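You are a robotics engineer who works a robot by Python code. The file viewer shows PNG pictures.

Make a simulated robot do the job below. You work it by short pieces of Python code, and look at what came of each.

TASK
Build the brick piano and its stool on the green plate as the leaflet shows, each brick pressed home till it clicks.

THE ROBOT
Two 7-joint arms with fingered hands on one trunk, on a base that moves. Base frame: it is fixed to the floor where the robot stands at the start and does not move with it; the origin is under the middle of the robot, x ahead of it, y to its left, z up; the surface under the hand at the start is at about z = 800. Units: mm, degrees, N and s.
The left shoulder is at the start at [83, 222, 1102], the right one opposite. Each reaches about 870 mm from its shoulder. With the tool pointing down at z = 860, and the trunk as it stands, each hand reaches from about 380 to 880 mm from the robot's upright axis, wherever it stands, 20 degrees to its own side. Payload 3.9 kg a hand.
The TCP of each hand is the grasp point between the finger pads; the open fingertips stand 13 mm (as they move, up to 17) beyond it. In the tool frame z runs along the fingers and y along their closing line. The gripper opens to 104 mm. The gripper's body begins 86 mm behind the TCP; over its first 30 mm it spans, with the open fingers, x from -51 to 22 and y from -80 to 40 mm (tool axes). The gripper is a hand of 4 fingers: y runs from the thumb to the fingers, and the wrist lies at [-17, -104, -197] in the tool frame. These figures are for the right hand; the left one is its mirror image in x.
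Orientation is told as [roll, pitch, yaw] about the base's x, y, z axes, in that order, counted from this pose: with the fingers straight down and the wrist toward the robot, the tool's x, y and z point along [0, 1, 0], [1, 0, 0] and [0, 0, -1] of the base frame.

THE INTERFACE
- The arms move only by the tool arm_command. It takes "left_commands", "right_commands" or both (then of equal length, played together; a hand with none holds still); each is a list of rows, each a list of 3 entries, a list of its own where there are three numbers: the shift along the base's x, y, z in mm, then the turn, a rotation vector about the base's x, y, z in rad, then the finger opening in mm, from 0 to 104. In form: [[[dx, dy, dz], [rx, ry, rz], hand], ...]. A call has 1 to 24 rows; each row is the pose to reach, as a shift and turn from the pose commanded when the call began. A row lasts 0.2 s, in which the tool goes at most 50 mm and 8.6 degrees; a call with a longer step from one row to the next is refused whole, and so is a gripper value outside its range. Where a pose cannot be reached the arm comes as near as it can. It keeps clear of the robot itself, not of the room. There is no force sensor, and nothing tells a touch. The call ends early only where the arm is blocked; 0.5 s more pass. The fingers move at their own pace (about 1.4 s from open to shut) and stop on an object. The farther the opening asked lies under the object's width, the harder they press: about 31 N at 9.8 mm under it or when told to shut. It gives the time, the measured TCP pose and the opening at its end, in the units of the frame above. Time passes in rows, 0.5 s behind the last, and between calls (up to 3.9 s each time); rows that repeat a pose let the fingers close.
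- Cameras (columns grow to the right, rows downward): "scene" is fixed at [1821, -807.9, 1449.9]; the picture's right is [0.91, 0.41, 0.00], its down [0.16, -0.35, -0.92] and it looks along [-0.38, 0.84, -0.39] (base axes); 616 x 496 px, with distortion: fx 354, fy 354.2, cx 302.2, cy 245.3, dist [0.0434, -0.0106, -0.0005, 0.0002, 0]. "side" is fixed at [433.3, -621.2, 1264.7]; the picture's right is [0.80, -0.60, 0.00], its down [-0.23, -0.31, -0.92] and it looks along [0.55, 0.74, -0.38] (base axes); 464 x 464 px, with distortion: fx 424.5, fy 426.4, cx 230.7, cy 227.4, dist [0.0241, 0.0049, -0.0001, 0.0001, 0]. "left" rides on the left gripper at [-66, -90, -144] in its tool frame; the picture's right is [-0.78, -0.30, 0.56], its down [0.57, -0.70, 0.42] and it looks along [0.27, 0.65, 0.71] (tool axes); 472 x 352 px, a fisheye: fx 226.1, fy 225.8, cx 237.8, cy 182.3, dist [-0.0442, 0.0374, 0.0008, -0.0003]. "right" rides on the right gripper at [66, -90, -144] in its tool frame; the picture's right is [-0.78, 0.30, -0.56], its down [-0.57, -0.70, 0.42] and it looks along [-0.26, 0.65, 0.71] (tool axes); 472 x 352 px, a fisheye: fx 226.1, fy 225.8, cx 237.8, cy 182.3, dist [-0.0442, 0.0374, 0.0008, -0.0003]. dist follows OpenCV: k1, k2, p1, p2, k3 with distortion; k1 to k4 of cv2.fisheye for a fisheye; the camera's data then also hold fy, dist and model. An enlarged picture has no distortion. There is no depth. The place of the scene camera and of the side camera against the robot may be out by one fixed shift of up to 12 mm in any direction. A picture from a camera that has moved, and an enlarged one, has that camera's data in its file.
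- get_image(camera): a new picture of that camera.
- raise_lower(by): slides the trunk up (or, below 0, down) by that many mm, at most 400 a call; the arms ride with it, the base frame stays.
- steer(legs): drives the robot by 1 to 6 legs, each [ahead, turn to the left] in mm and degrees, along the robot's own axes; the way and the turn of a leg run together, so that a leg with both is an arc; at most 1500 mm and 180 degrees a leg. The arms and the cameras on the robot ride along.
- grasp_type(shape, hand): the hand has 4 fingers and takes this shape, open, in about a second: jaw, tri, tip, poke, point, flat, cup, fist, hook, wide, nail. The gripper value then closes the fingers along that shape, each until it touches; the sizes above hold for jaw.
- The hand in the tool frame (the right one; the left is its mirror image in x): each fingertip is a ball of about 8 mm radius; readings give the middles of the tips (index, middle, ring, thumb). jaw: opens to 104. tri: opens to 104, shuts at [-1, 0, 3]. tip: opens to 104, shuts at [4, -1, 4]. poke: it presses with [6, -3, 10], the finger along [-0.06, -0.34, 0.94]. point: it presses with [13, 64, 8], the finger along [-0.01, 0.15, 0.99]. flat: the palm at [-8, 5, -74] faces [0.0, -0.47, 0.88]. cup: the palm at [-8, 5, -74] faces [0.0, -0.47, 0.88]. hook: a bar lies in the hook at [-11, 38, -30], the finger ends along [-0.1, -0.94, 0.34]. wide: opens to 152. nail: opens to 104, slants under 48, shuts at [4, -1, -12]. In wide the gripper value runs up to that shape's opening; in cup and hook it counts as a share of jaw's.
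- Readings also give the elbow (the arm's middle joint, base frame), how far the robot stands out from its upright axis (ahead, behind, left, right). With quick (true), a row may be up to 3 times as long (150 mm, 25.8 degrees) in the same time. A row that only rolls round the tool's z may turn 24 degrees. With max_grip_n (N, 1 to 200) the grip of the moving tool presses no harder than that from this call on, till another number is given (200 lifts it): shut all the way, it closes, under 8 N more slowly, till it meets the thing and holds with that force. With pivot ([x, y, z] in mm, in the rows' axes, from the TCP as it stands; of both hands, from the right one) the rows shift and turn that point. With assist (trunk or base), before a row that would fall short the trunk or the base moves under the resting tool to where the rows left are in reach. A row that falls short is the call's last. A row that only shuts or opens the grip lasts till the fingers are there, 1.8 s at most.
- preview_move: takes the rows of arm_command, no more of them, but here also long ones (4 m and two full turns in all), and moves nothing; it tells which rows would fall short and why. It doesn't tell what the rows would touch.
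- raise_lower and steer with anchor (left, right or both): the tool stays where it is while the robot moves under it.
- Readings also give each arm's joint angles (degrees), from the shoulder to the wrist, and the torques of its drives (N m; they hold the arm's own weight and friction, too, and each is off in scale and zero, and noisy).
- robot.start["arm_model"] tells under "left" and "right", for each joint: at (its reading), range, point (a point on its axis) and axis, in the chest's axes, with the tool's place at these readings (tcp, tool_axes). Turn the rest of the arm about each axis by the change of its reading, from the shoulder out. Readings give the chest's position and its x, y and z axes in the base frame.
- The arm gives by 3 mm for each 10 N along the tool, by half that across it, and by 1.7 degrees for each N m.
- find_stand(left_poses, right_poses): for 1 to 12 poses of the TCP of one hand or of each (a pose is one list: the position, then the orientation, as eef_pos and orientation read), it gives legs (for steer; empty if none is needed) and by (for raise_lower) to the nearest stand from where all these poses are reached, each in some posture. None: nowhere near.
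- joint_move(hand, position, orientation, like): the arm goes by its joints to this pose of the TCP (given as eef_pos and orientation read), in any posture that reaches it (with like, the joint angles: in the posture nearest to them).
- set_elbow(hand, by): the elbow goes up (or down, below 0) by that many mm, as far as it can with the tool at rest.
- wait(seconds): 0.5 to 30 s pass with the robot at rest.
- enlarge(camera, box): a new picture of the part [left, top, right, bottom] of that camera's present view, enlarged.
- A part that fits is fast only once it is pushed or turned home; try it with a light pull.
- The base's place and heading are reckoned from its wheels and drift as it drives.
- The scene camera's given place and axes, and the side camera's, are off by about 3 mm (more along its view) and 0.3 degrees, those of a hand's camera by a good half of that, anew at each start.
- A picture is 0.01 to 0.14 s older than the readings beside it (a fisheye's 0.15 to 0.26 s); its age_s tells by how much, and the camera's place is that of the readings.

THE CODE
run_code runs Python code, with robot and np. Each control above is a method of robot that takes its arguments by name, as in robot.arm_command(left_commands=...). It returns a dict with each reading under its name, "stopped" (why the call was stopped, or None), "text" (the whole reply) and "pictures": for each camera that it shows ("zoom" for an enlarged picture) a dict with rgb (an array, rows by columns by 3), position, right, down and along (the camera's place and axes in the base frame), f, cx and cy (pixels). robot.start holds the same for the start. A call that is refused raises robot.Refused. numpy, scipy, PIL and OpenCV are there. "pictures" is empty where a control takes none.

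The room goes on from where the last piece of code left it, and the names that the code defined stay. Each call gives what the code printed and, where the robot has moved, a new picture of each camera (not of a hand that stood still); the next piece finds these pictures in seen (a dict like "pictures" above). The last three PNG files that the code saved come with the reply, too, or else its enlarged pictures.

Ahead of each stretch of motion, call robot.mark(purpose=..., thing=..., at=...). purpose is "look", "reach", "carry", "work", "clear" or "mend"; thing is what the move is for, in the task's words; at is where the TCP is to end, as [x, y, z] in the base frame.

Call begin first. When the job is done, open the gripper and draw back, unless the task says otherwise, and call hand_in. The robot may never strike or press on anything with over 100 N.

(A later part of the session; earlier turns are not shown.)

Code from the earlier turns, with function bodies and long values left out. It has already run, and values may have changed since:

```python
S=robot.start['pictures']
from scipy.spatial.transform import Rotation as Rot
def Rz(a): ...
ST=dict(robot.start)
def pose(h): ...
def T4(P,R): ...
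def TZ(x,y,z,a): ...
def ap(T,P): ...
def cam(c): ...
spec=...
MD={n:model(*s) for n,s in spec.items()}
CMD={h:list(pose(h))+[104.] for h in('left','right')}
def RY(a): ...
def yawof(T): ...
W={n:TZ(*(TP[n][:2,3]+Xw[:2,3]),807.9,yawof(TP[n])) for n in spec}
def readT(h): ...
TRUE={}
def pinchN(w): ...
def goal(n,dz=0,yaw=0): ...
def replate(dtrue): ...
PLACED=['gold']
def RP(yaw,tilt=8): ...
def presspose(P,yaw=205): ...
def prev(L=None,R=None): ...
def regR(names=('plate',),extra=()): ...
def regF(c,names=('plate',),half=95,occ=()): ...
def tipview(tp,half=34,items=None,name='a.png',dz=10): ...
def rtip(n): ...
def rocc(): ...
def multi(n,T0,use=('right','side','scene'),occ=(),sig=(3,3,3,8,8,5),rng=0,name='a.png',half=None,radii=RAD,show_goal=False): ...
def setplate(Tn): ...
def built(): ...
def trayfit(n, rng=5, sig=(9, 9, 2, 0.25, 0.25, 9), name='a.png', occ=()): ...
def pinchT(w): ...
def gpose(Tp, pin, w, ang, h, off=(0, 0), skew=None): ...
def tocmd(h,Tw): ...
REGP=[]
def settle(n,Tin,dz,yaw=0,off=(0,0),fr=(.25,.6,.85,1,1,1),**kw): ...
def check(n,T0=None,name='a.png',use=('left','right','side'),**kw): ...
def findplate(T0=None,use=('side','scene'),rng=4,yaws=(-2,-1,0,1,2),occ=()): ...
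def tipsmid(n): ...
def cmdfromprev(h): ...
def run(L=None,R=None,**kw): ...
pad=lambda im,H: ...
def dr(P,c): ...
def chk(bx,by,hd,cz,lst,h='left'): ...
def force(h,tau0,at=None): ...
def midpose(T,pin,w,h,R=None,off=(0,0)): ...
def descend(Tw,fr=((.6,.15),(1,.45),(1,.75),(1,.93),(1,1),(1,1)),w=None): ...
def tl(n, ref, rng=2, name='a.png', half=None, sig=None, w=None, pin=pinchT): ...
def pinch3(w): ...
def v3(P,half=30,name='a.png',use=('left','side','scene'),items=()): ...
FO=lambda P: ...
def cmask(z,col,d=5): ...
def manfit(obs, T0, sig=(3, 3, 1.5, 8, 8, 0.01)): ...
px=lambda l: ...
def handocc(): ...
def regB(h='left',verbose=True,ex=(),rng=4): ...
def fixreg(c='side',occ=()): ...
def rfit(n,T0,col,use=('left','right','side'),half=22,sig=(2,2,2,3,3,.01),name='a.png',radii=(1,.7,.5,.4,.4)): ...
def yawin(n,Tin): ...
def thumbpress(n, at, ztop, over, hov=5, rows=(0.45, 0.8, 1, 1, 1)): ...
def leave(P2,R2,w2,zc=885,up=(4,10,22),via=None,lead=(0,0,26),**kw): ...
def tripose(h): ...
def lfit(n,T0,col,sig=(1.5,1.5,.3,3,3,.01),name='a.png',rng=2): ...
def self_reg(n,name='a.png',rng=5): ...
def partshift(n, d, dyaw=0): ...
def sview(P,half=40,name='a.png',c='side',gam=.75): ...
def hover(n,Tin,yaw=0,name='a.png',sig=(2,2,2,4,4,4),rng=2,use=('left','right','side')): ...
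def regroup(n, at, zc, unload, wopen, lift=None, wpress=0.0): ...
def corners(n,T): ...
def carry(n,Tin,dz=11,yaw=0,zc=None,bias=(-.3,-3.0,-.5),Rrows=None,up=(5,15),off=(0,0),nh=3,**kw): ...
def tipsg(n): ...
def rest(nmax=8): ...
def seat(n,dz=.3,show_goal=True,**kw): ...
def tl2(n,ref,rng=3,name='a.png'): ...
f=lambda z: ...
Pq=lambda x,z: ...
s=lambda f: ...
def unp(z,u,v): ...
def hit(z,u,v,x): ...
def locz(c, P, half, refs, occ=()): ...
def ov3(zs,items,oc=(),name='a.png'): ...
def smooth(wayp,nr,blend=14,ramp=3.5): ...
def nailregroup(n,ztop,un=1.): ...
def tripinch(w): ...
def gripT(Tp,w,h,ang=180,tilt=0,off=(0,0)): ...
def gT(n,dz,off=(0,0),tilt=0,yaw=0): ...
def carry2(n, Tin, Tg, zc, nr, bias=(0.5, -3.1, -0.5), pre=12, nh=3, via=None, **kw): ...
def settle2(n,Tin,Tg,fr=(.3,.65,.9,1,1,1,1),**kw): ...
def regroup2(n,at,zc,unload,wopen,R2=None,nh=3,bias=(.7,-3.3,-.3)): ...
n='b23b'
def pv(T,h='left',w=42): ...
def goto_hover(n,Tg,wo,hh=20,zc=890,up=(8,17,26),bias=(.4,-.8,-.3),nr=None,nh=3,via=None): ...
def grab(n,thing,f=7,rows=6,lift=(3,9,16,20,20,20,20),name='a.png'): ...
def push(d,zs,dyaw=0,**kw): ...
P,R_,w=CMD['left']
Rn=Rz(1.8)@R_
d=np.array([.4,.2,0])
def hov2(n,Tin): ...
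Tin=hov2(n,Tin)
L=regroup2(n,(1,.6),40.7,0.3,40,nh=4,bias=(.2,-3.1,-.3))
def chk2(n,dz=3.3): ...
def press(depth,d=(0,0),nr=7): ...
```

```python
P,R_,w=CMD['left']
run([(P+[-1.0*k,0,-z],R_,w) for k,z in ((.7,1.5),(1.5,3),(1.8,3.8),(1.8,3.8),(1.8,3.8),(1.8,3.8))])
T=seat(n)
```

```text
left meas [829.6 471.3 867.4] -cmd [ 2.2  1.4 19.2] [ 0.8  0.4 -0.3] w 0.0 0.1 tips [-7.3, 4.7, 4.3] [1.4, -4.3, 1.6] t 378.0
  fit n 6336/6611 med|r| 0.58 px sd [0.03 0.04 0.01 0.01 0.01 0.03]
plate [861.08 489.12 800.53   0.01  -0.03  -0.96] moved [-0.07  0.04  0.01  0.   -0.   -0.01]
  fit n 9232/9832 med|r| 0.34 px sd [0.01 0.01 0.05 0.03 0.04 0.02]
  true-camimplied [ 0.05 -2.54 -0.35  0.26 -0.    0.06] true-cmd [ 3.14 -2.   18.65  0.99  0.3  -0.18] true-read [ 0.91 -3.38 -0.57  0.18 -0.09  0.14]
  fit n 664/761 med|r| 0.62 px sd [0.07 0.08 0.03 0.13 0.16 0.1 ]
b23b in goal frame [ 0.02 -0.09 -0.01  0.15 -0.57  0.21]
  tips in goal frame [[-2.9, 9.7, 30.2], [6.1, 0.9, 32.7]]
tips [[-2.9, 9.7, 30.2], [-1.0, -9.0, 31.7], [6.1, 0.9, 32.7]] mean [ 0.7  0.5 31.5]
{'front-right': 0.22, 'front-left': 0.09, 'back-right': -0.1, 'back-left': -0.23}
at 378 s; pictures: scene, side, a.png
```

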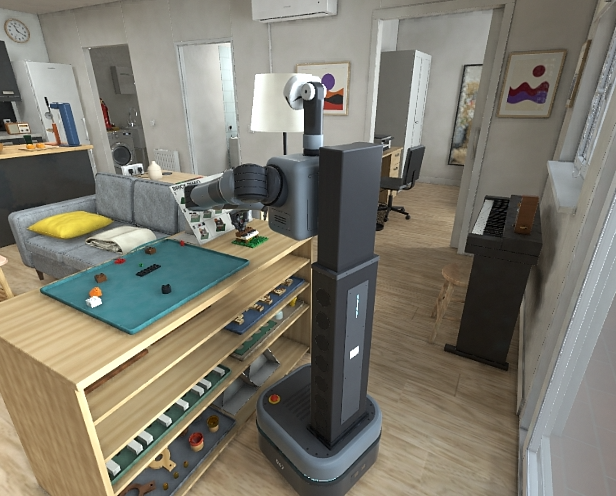

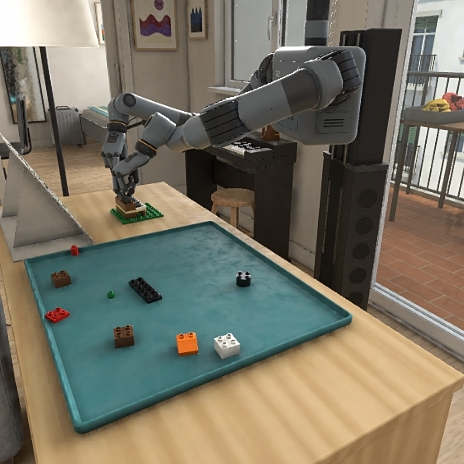

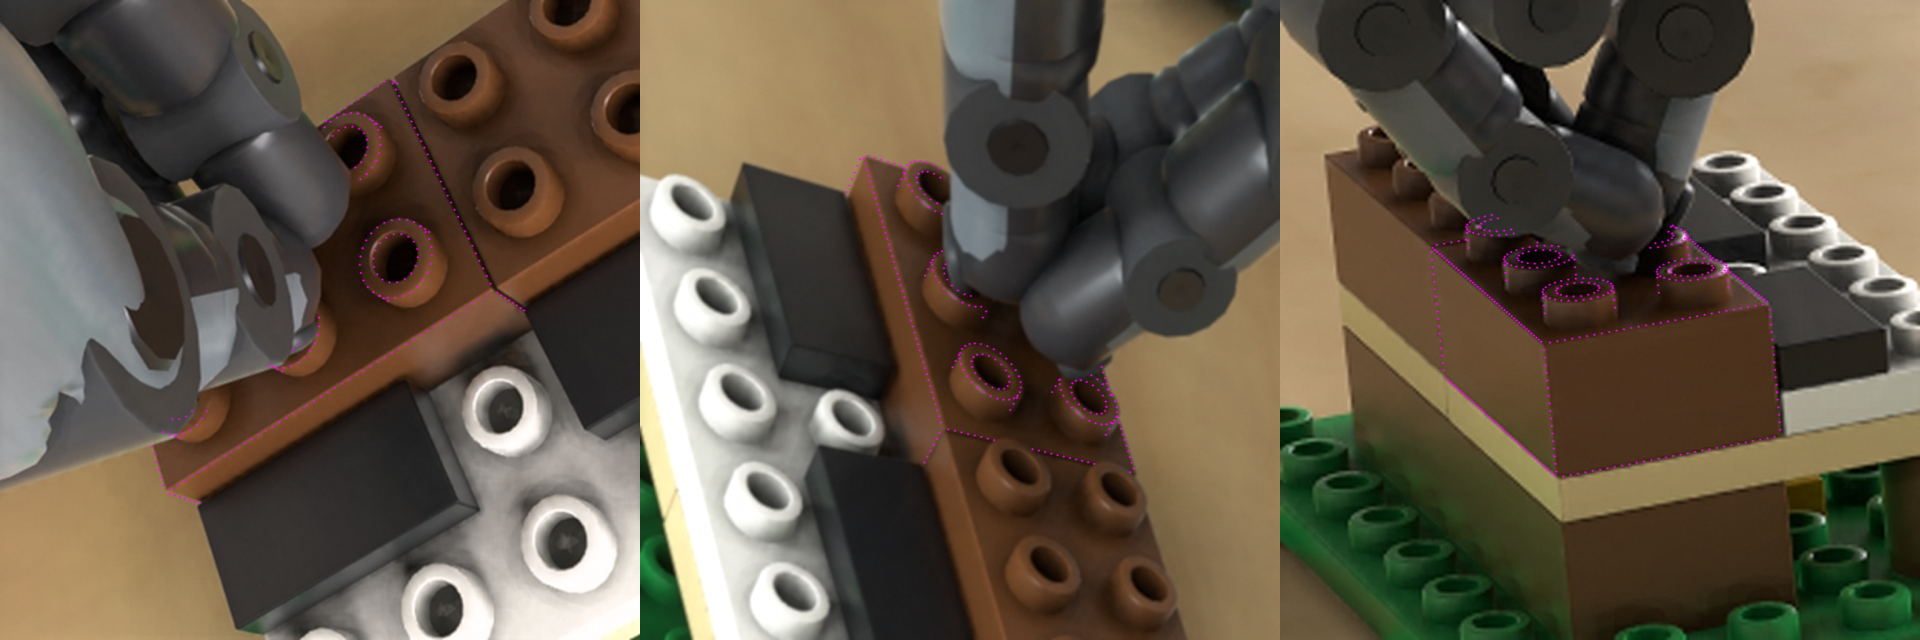

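```python
PLACED.append(n); W[n]=goal(n); REGP.append(n)
n='b22a'
def gripB(n,h=14.5,ang=180,tilt=0,off=(0,0),py=-.6):
    R=RY(yawof(W[n])+ang)@Rot.from_euler('x',tilt,degrees=True).as_matrix(); return T4(ap(W[n],[off[0],off[1],h])-R@np.array([.4,py,3.5]),R)
Tg=gripB(n)
L=goto_hover(n,Tg,42.,hh=22,up=(9,20,33),zc=893); 
L[0]=(L[0][0]+[1,0,0],)+L[0][1:]; L[1]=(L[1][0]+[2,0,0],)+L[1][1:]; L[2]=(L[2][0]+[2,0,0],)+L[2][1:]
assert len(L)<=24 and prev(L)
robot.mark(purpose='reach',thing='brown 2x2 brick',at=[float(x) for x in Tg[:3,3]])
run(L)
print(ST['left_fingertips'],ST['left_joint angles'])
Tt=self_reg(n,rng=6)
```

```text
17 [[827.0, 470.0, 857.0], [827.0, 470.0, 868.0], [827.0, 470.0, 881.0], [816.0, 457.0, 890.0], [788.0, 424.0, 890.0], [760.0, 391.0, 887.0], [618.0, 225.0, 873.0], [590.0, 192.0, 868.0], [569.0, 168.0, 854.0], [561.0, 159.0, 848.0], [561.0, 159.0, 848.0]]
every row is in reach
left meas [559.7 160.8 849.3] -cmd [-1.4  1.7  1.1] [ 0.3  0.1 -0.1] w 42.0 40.2 tips [-8.2, 29.0, 4.4] [-0.8, -28.8, 2.7] t 381.5
[[-8.2, 29.0, 4.4], [10.5, 29.4, 3.6], [30.1, -7.4, -53.5], [-0.8, -28.8, 2.7]] [62.0, 53.9, -80.3, 70.9, 47.1, -49.6, 75.2]
  fit n 196/204 med|r| 0.33 px sd [0.19 0.13 0.37 0.16 0.17 0.16]
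  true-camimplied [-2.45 -0.75 -0.05  0.11  0.07 -0.04] true-cmd [-2.49  0.14  1.26  0.35  0.14 -0.04] true-read [-1.05 -1.53  0.16  0.06  0.02  0.1 ]
tips in part frame [[-32.4, 9.8, 37.3], [-32.8, -8.9, 38.0], [25.4, 2.4, 38.8]]
at 382 s; pictures: scene, right, left, side, a.png
```

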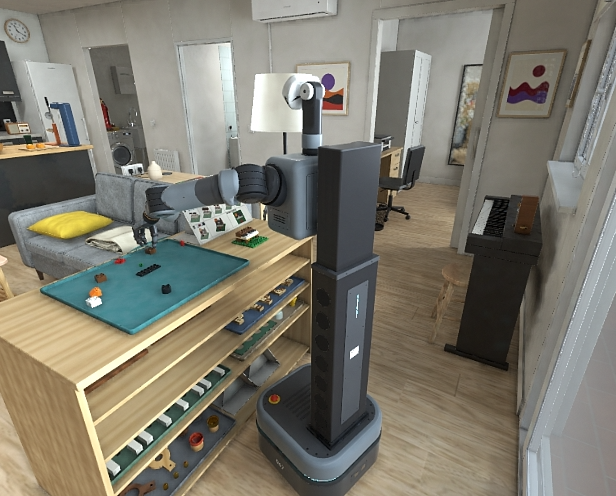

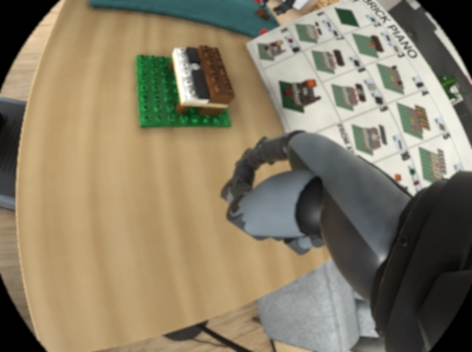

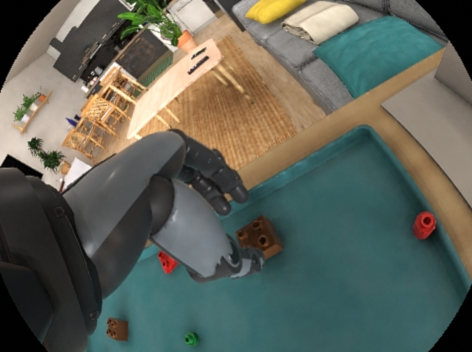

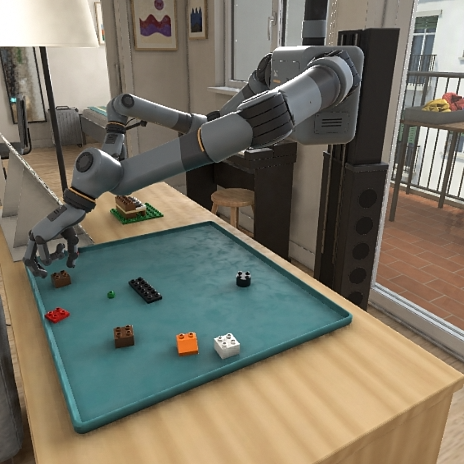

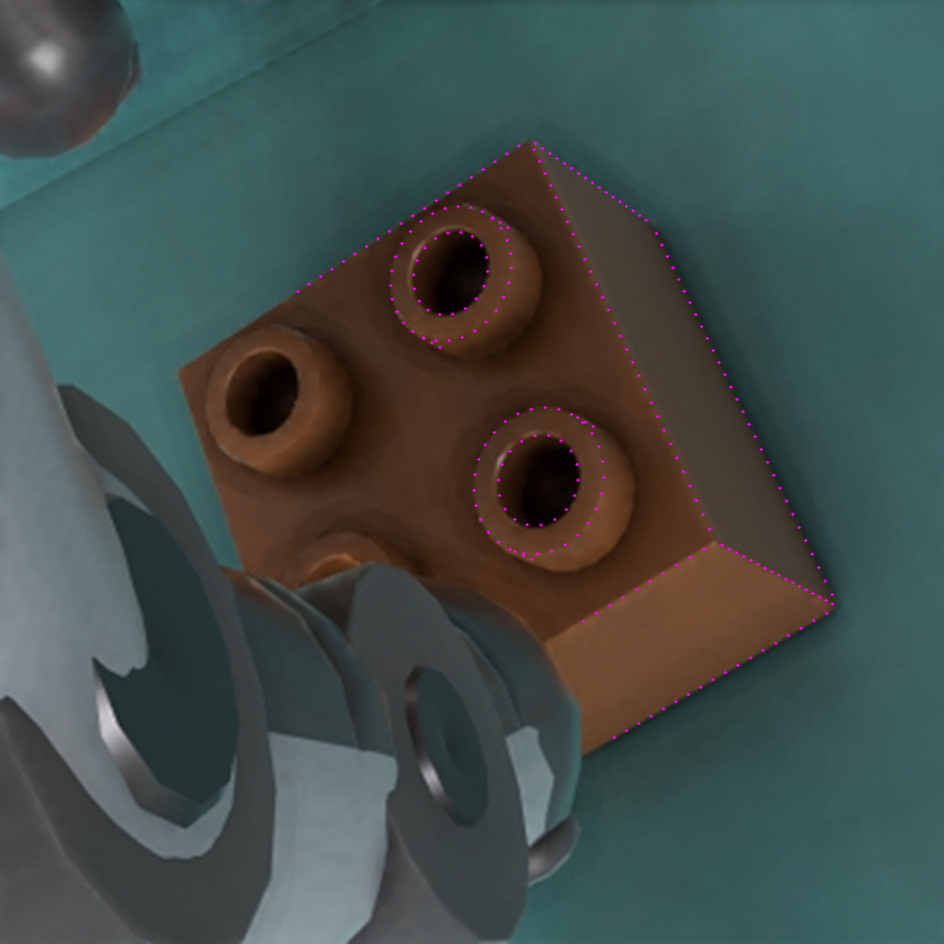

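```python
print(pose('right')[0],CMD['right'][0])
def down(n,Tg,zb=.6,name=None):
    L=descend(Tg,fr=((.7,.15),(1,.5),(1,.82),(1,1),(1,1),(1,1),(1,1)))
    L=[(p+[0,0,zb*min(1,(i+1)/4)],r,w) for i,(p,r,w) in enumerate(L)]
    assert prev(L); run(L); return self_reg(n,name=name or 'a.png')
Tt=down(n,Tg,.8)
```

```text
[885.6 693.2 874.6] [885.4 692.2 875.3]
step [  2.9  -0.9 -23.6]
every row is in reach
left meas [564.2 158.8 824.4] -cmd [ 0.2  0.6 -1. ] [ 0.2  0.  -0.1] w 42.0 40.2 tips [-8.2, 29.0, 4.4] [-0.8, -28.8, 2.7] t 383.0
  fit n 189/195 med|r| 0.45 px sd [0.23 0.14 0.36 0.16 0.18 0.16]
  true-camimplied [-1.65 -1.37 -1.19  0.13  0.07 -0.05] true-cmd [-1.29 -1.04 -0.07  0.25  0.06 -0.08] true-read [-1.46 -1.64  0.97  0.09  0.04  0.  ]
tips in part frame [[-28.5, 7.3, 13.0], [-28.9, -11.4, 13.9], [29.3, -0.1, 14.8]]
at 383 s; pictures: scene, left, side, a.png
```

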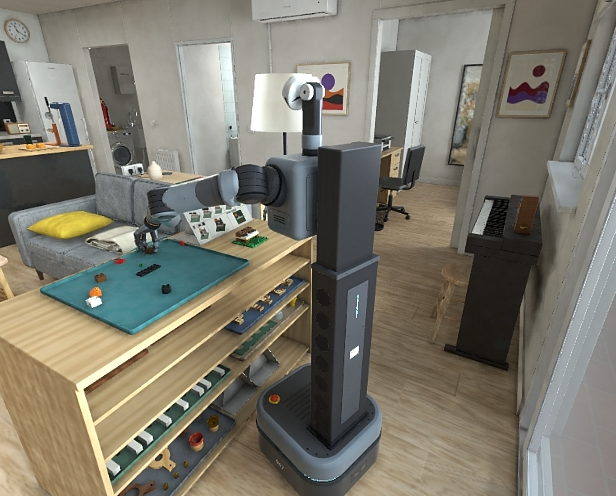

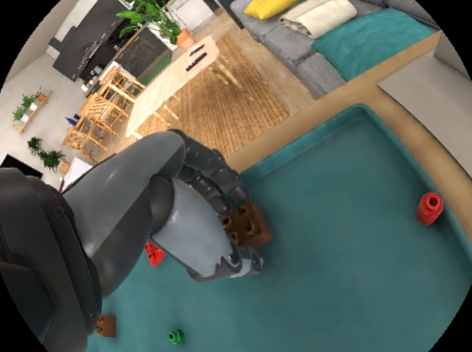

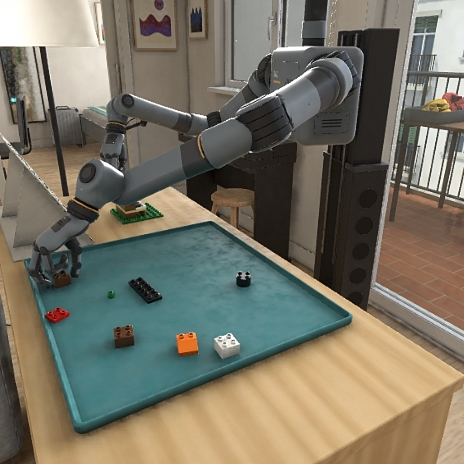

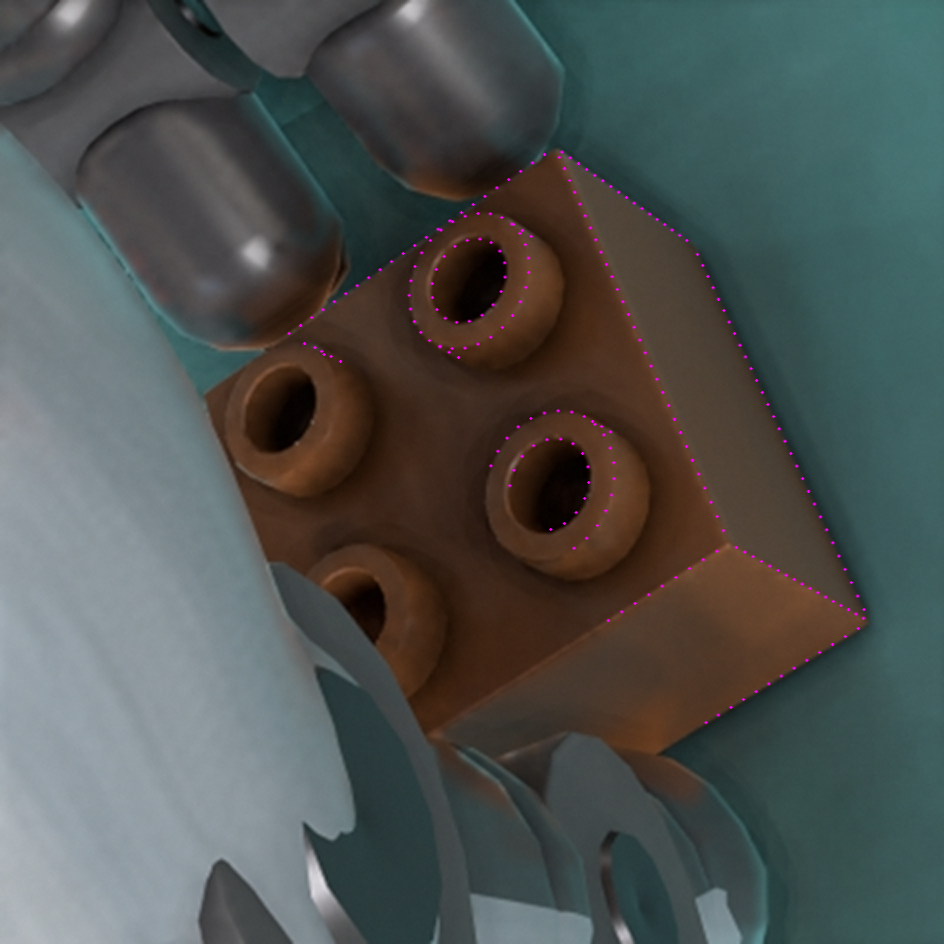

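```python
Tin=grab(n,'brown 2x2 brick',f=8,rows=4)
P,R_,w=CMD['left']
L=carry2(n,Tin,gT(n,9),872,17,via=[(np.array([775,290,878.]),RY(181),0.),(np.array([812,400,890.]),RY(179.5),0.)]); prev(L); print([np.round(l[0]).tolist() for l in L])
```

```text
left meas [564.2 158.7 824.4] -cmd [ 0.2  0.5 -1. ] [ 0.2  0.  -0.1] w 0.0 28.0 tips [-9.1, 21.9, 3.6] [0.2, -21.1, 2.2] t 384.7
left meas [564.4 158.3 845.2] -cmd [ 0.4  0.1 -0.2] [ 0.2  0.  -0.1] w 0.0 28.0 tips [-9.1, 21.9, 3.6] [0.2, -21.1, 2.2] t 386.2
[[-9.1, 21.9, 3.6], [10.8, 23.0, 3.3], [29.7, -4.3, -63.8], [0.2, -21.1, 2.2]]
  fit n 175/178 med|r| 0.25 px sd [0.25 0.14 0.37 0.19 0.25 0.16]
b22a [561.99 157.51 829.19   0.19  -1.11   5.17] slip in tool axes [-0.09  0.38 -0.49  1.11 -0.2  -0.73] tips [[-20.6, 8.5, 13.7], [22.3, -1.4, 14.4]]
17 [[804.0, 375.0, 887.0], [813.0, 409.0, 890.0], [817.0, 444.0, 890.0], [821.0, 479.0, 890.0], [825.0, 510.0, 890.0], [830.0, 523.0, 884.0], [830.0, 524.0, 878.0]] max step 35.3 0.5
every row is in reach
[[568.0, 163.0, 852.0], [581.0, 174.0, 860.0], [611.0, 192.0, 863.0], [641.0, 210.0, 865.0], [671.0, 228.0, 868.0], [701.0, 246.0, 871.0], [731.0, 264.0, 874.0], [762.0, 282.0, 877.0], [781.0, 308.0, 880.0], [792.0, 342.0, 884.0], [804.0, 375.0, 887.0], [813.0, 409.0, 890.0], [817.0, 444.0, 890.0], [821.0, 479.0, 890.0], [825.0, 510.0, 890.0], [830.0, 523.0, 884.0], [830.0, 524.0, 878.0], [830.0, 524.0, 878.0], [830.0, 524.0, 878.0], [830.0, 524.0, 878.0]]
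at 386 s; pictures: scene, left, side, a.png
```

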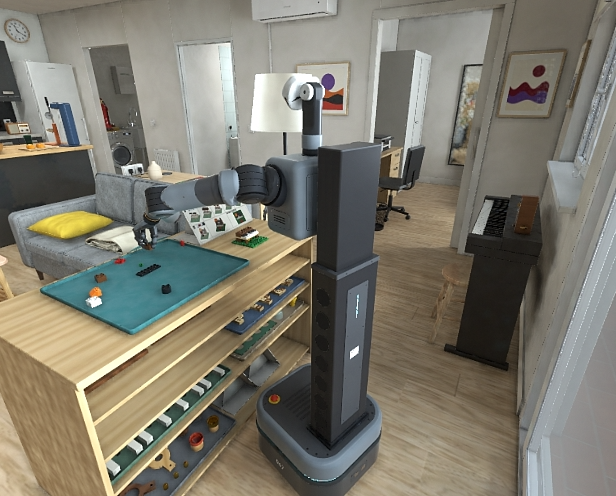

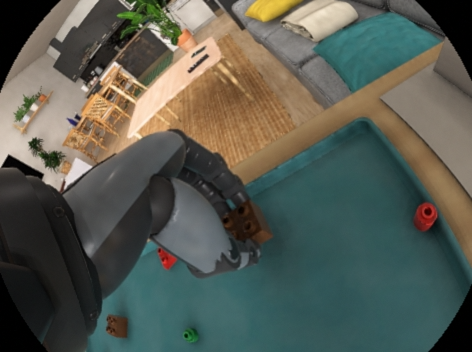

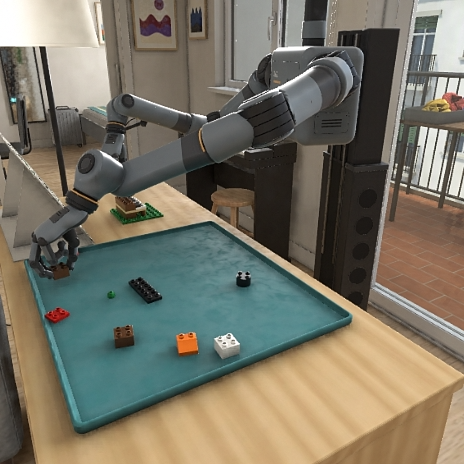

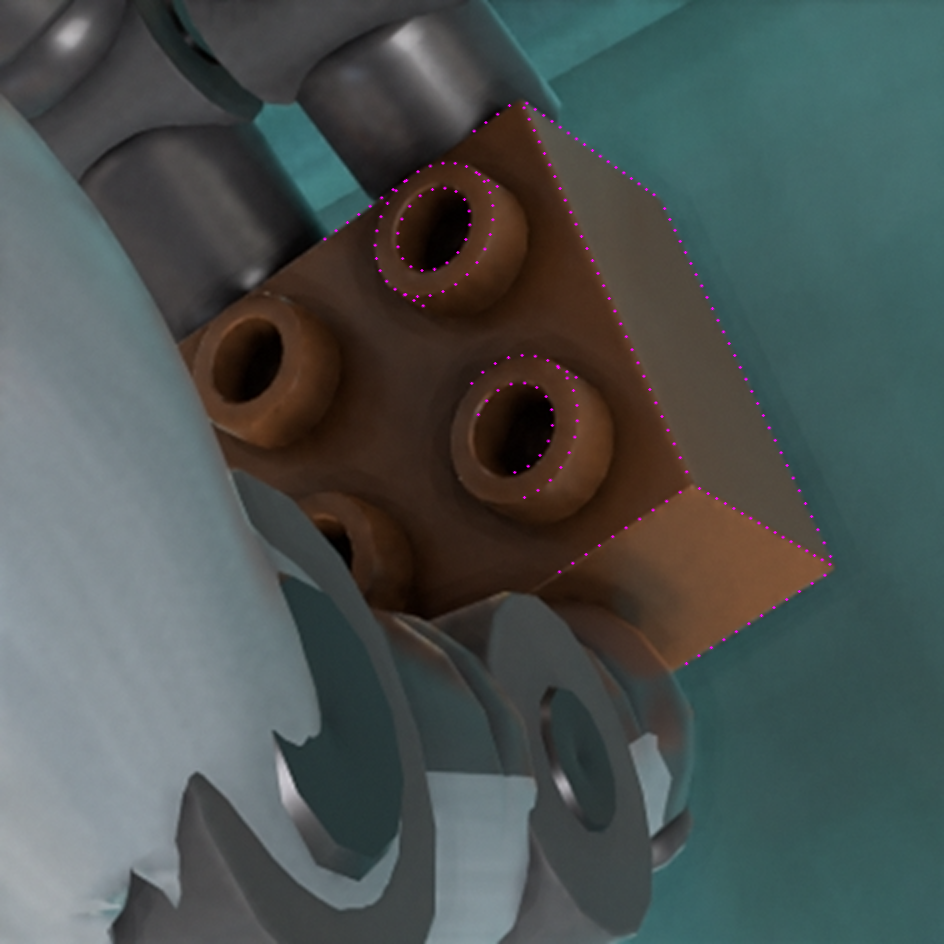

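```python
L=carry2(n,Tin,gT(n,7),872,17,via=[(np.array([775,290,878.]),RY(181),0.),(np.array([812,400,890.]),RY(179.5),0.)]); assert prev(L)
run(L)
Tin=hov2(n,Tin)
```

```text
17 [[804.0, 375.0, 887.0], [813.0, 409.0, 890.0], [817.0, 444.0, 890.0], [821.0, 479.0, 889.0], [825.0, 510.0, 889.0], [830.0, 523.0, 882.0], [830.0, 524.0, 876.0]] max step 35.3 0.5
every row is in reach
left meas [831.4 522.4 874.6] -cmd [ 1.1 -1.4 -1.6] [0.2 0.1 0.1] w 0.0 27.7 tips [-9.1, 21.9, 3.6] [0.7, -22.0, 3.1] t 390.3
  fit n 7145/7470 med|r| 0.59 px sd [0.02 0.04 0.01 0.01 0.01 0.03]
plate [860.96 489.16 800.55   0.01  -0.03  -0.97] moved [-0.12  0.04  0.02  0.    0.   -0.01]
  fit n 8473/9283 med|r| 0.31 px sd [0.02 0.02 0.06 0.04 0.04 0.02]
  true-camimplied [ 0.11 -2.23 -0.91  0.16  0.06  0.03] true-cmd [ 0.82 -3.84 -0.99  0.17  0.15  0.3 ] true-read [-0.31 -2.43  0.6   0.02  0.02  0.15]
  fit n 176/178 med|r| 0.25 px sd [0.26 0.12 0.36 0.19 0.26 0.17]
b22a [829.73 520.55 857.96  -0.05  -0.02  -1.51] slip in tool axes [ 0.32  0.12  0.28  0.09 -0.03  0.93] tips [[-20.6, 8.5, 14.0], [23.3, -1.2, 13.7]]
left only [ 0.28 -1.12  6.22 -0.07  0.01 -0.53]
  fit n 733/774 med|r| 0.67 px sd [0.05 0.05 0.03 0.12 0.13 0.11]
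b22a in goal frame [ 0.78 -0.81  7.11  0.07  0.15 -0.41]
{'front-right': 7.09, 'front-left': 7.05, 'back-right': 7.18, 'back-left': 7.14}
at 390 s; pictures: scene, left, side, a.png
```

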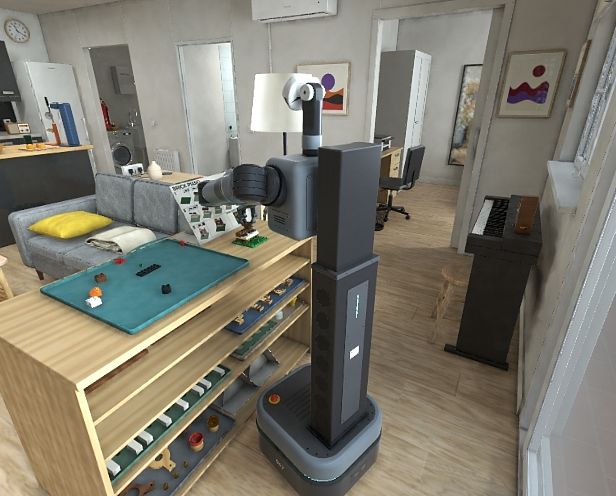

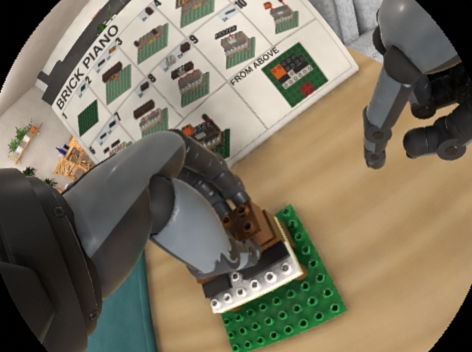

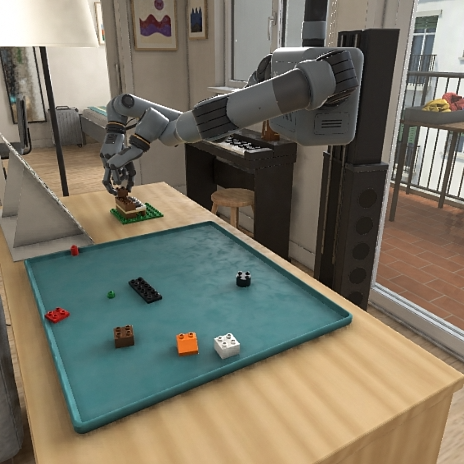

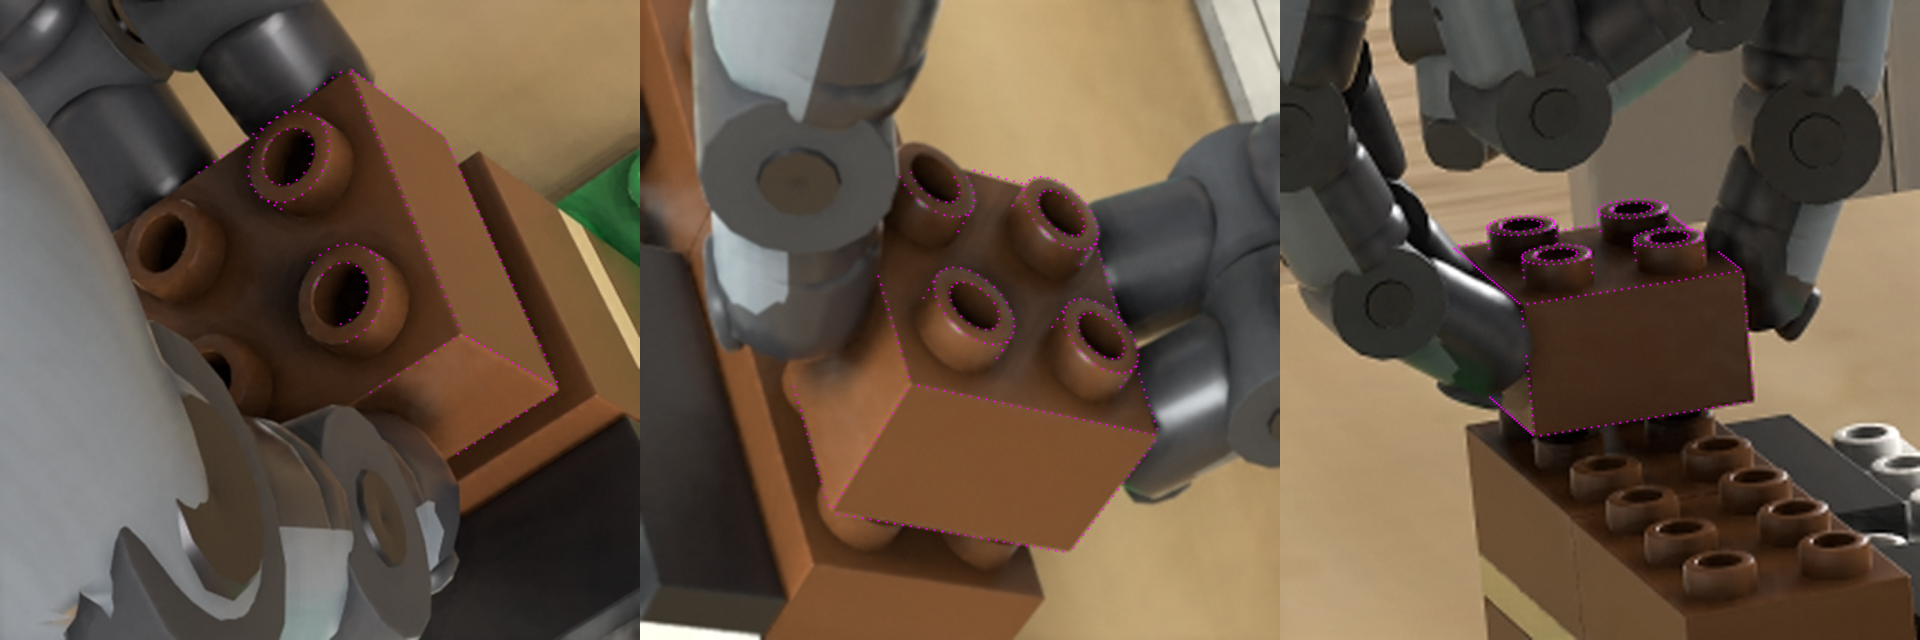

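```python
push((-.55,.4),(.8,2.2,3.6,5,6.3),dyaw=.3)
Tin=hov2(n,Tin)
```

```text
left meas [830.  525.3 871.3] -cmd [0.3 1.1 1.4] [ 0.3  0.2 -0.1] w 0.0 27.7 tips [-9.1, 21.9, 3.6] [0.7, -22.0, 3.1] t 392.0
[ 1.8 -5.   6.1] [[-9.1, 21.9, 3.6], [10.8, 23.0, 3.3], [30.0, -3.6, -63.8], [0.7, -22.0, 3.1]]
  fit n 7095/7428 med|r| 0.59 px sd [0.03 0.04 0.01 0.01 0.01 0.03]
plate [860.63 489.03 800.56   0.01  -0.03  -1.18] moved [-0.32 -0.12  0.02  0.    0.   -0.2 ]
  fit n 8534/9250 med|r| 0.32 px sd [0.02 0.02 0.06 0.04 0.04 0.02]
  true-camimplied [ 0.08 -2.97 -0.97  0.09  0.08  0.12] true-cmd [ 0.38 -3.34  1.13  0.31  0.24  0.01] true-read [ 0.1  -4.43 -0.28  0.05  0.01  0.07]
  fit n 177/179 med|r| 0.24 px sd [0.26 0.12 0.36 0.19 0.25 0.17]
b22a [828.89 521.42 854.28  -0.16  -0.15  -1.1 ] slip in tool axes [ 0.38  0.32  0.4   0.37  0.38 -0.25] tips [[-20.7, 8.6, 13.6], [23.2, -1.4, 13.1]]
left only [-0.37 -0.26  2.53 -0.17 -0.12  0.07]
  fit n 735/772 med|r| 0.65 px sd [0.06 0.05 0.03 0.12 0.13 0.11]
b22a in goal frame [ 0.02  0.05  3.25 -0.09  0.04  0.12]
{'front-right': 3.21, 'front-left': 3.27, 'back-right': 3.23, 'back-left': 3.29}
at 392 s; pictures: scene, left, side, a.png
```

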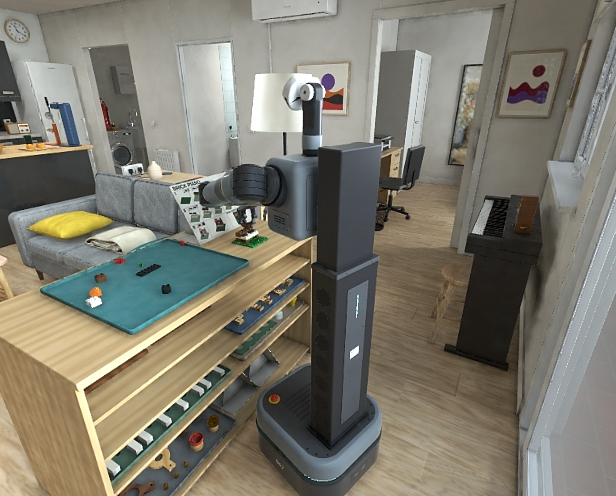

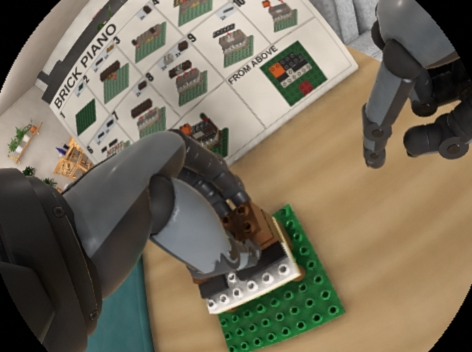

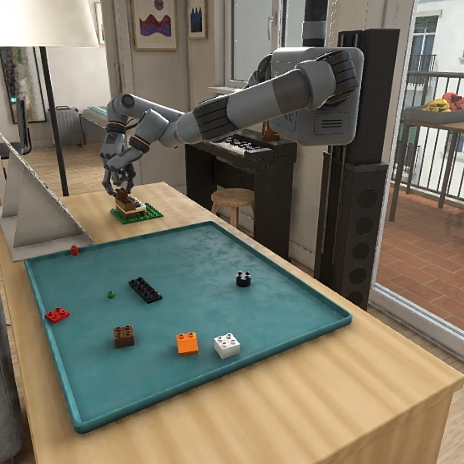

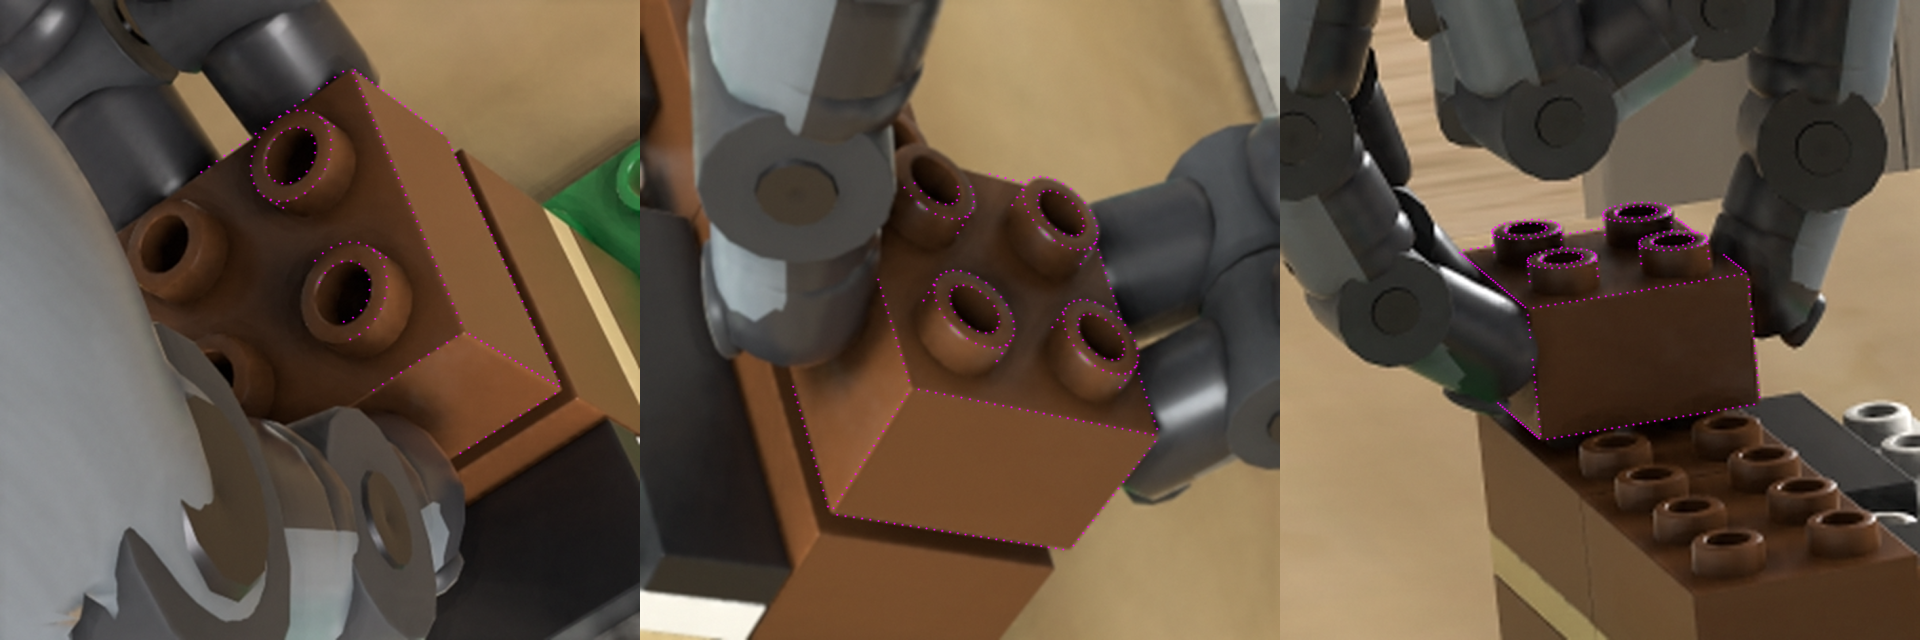

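```python
P,R_,w=CMD['left']; tau0=np.array(ST['left_joint torques'])
robot.mark(purpose='work',thing='brown 2x2 brick',at=[float(x) for x in P-[0,0,2]])
run([(P+[0,0,-z],R_,0.) for z in (0,.5,2.5,5.5,8.5,11,12.5,12.5,12.5,12.5)],max_grip_n=24); print(force('left',tau0),ST['left_fingertips'])
T=seat(n)
```

```text
left meas [828.8 525.3 867.3] -cmd [-0.9  1.1  9.9] [0.7 0.4 0. ] w 0.0 26.1 tips [-9.1, 20.8, 3.8] [1.3, -21.2, 3.2] t 394.1
[-1.8  2.3 11.1] [[-9.1, 20.8, 3.8], [11.2, 21.4, 2.8], [30.0, -3.6, -63.8], [1.3, -21.2, 3.2]]
  fit n 7062/7386 med|r| 0.58 px sd [0.03 0.04 0.01 0.01 0.01 0.03]
plate [860.61 489.04 800.58   0.01  -0.03  -1.18] moved [-0.03  0.01  0.01 -0.    0.   -0.01]
  fit n 8570/9314 med|r| 0.32 px sd [0.02 0.02 0.06 0.04 0.04 0.02]
  true-camimplied [ 0.65 -3.45 -1.2   0.13  0.01  0.08] true-cmd [ 0.26 -3.18  9.26  0.59  0.49  0.06] true-read [ 1.18 -4.27 -0.65 -0.07  0.07  0.03]
  fit n 681/735 med|r| 0.71 px sd [0.07 0.06 0.03 0.13 0.15 0.12]
b22a in goal frame [ 0.06  0.18  0.02  0.32 -0.16  0.29]
  tips in goal frame [[-20.1, 8.5, 11.6], [21.9, -2.0, 11.1]]
tips [[-20.1, 8.5, 11.6], [-20.7, -11.8, 12.6], [21.9, -2.0, 11.1]] mean [-6.3 -1.8 11.8]
{'front-right': 0.16, 'front-left': -0.02, 'back-right': 0.07, 'back-left': -0.11}
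at 394 s; pictures: scene, left, side, a.png
```

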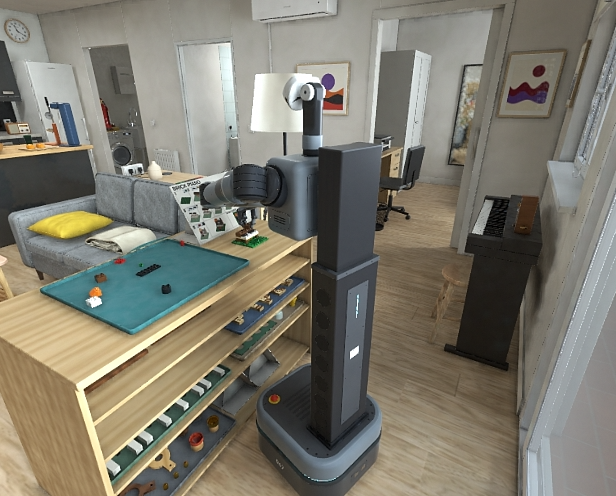

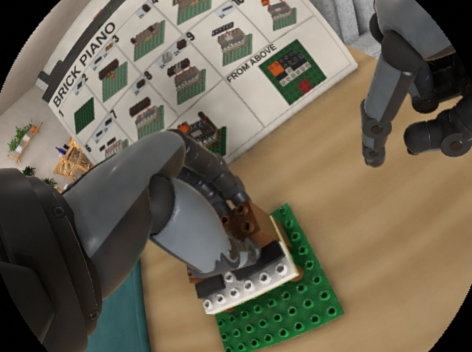

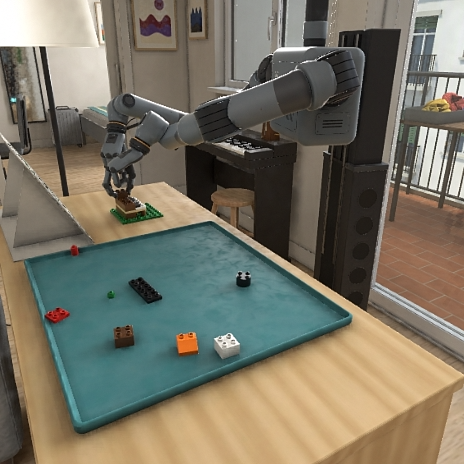

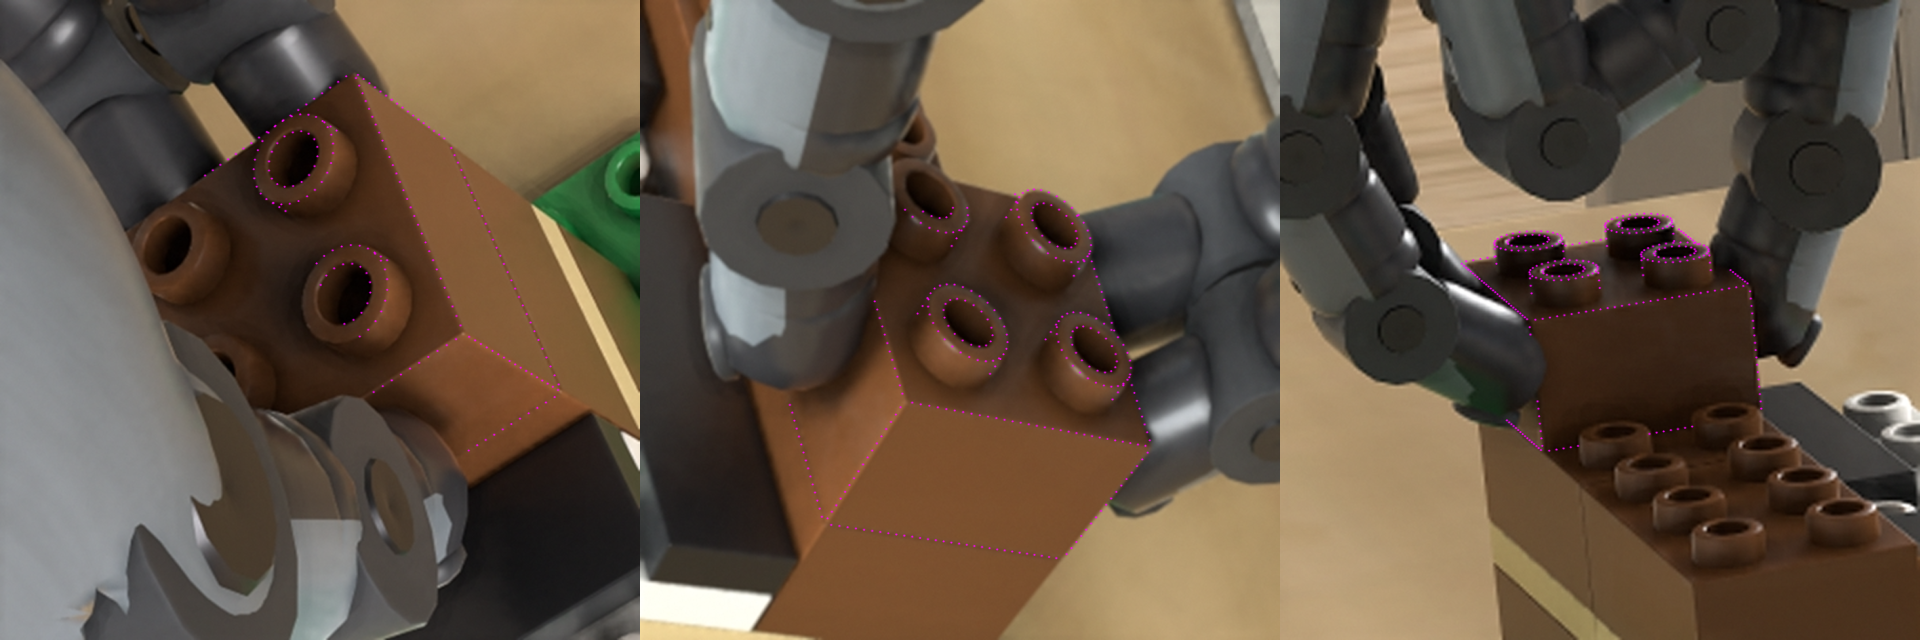

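```python
PLACED.append(n); W[n]=goal(n); REGP.append(n)
def release(un,wo=42.,rise=32):
    P,R_,w=CMD['left']
    return [(P+[0,0,un*.5],R_,w),(P+[0,0,un*.9],R_,w),(P+[0,0,un],R_,wo),(P+[0,0,un],R_,wo),(P+[0,0,un+1],R_,wo),(P+[0,0,un+9],R_,wo),(P+[0,0,un+22],R_,wo),(P+[0,0,un+rise],R_,wo)]
robot.mark(purpose='clear',thing='brown 2x2 brick',at=[float(x) for x in CMD['left'][0]+[0,0,40]])
L=release(8.5); assert prev(L); run(L,max_grip_n=8)
n='white22'; Tg=gripB(n)
L=goto_hover(n,Tg,42.,hh=22,up=(5,),zc=908); assert len(L)<=24 and prev(L)
robot.mark(purpose='reach',thing='white 2x2 brick',at=[float(x) for x in Tg[:3,3]])
run(L)
Tt=self_reg(n,rng=6)
```

```text
every row is in reach
left meas [829.7 524.4 896.9] -cmd [-0.   0.2 -1. ] [ 0.3  0.1 -0.2] w 42.0 44.0 tips [-8.9, 28.9, 4.1] [-0.6, -29.4, 3.0] t 396.9
22 [[830.0, 524.0, 903.0], [827.0, 505.0, 910.0], [822.0, 461.0, 910.0], [817.0, 415.0, 907.0], [811.0, 370.0, 904.0], [806.0, 324.0, 901.0], [752.0, -130.0, 873.0], [747.0, -175.0, 868.0], [743.0, -208.0, 854.0], [741.0, -221.0, 848.0], [741.0, -221.0, 848.0]]
every row is in reach
left meas [ 743.6 -218.3  846.7] -cmd [ 2.3  2.3 -1.5] [ 0.   0.4 -0. ] w 42.0 44.0 tips [-8.9, 28.9, 4.1] [-0.6, -29.4, 3.0] t 401.6
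  fit n 198/214 med|r| 0.31 px sd [0.22 0.1  0.37 0.15 0.18 0.15]
  true-camimplied [-0.82 -1.26  0.58  0.21  0.03  0.42] true-cmd [ 1.78 -0.48 -0.84  0.11  0.38  0.47] true-read [-0.54 -2.75  0.66  0.07 -0.02  0.48]
tips in part frame [[-28.3, 9.5, 35.6], [-28.1, -10.3, 36.5], [30.1, 1.7, 36.3]]
at 402 s; pictures: scene, left, side, a.png
```

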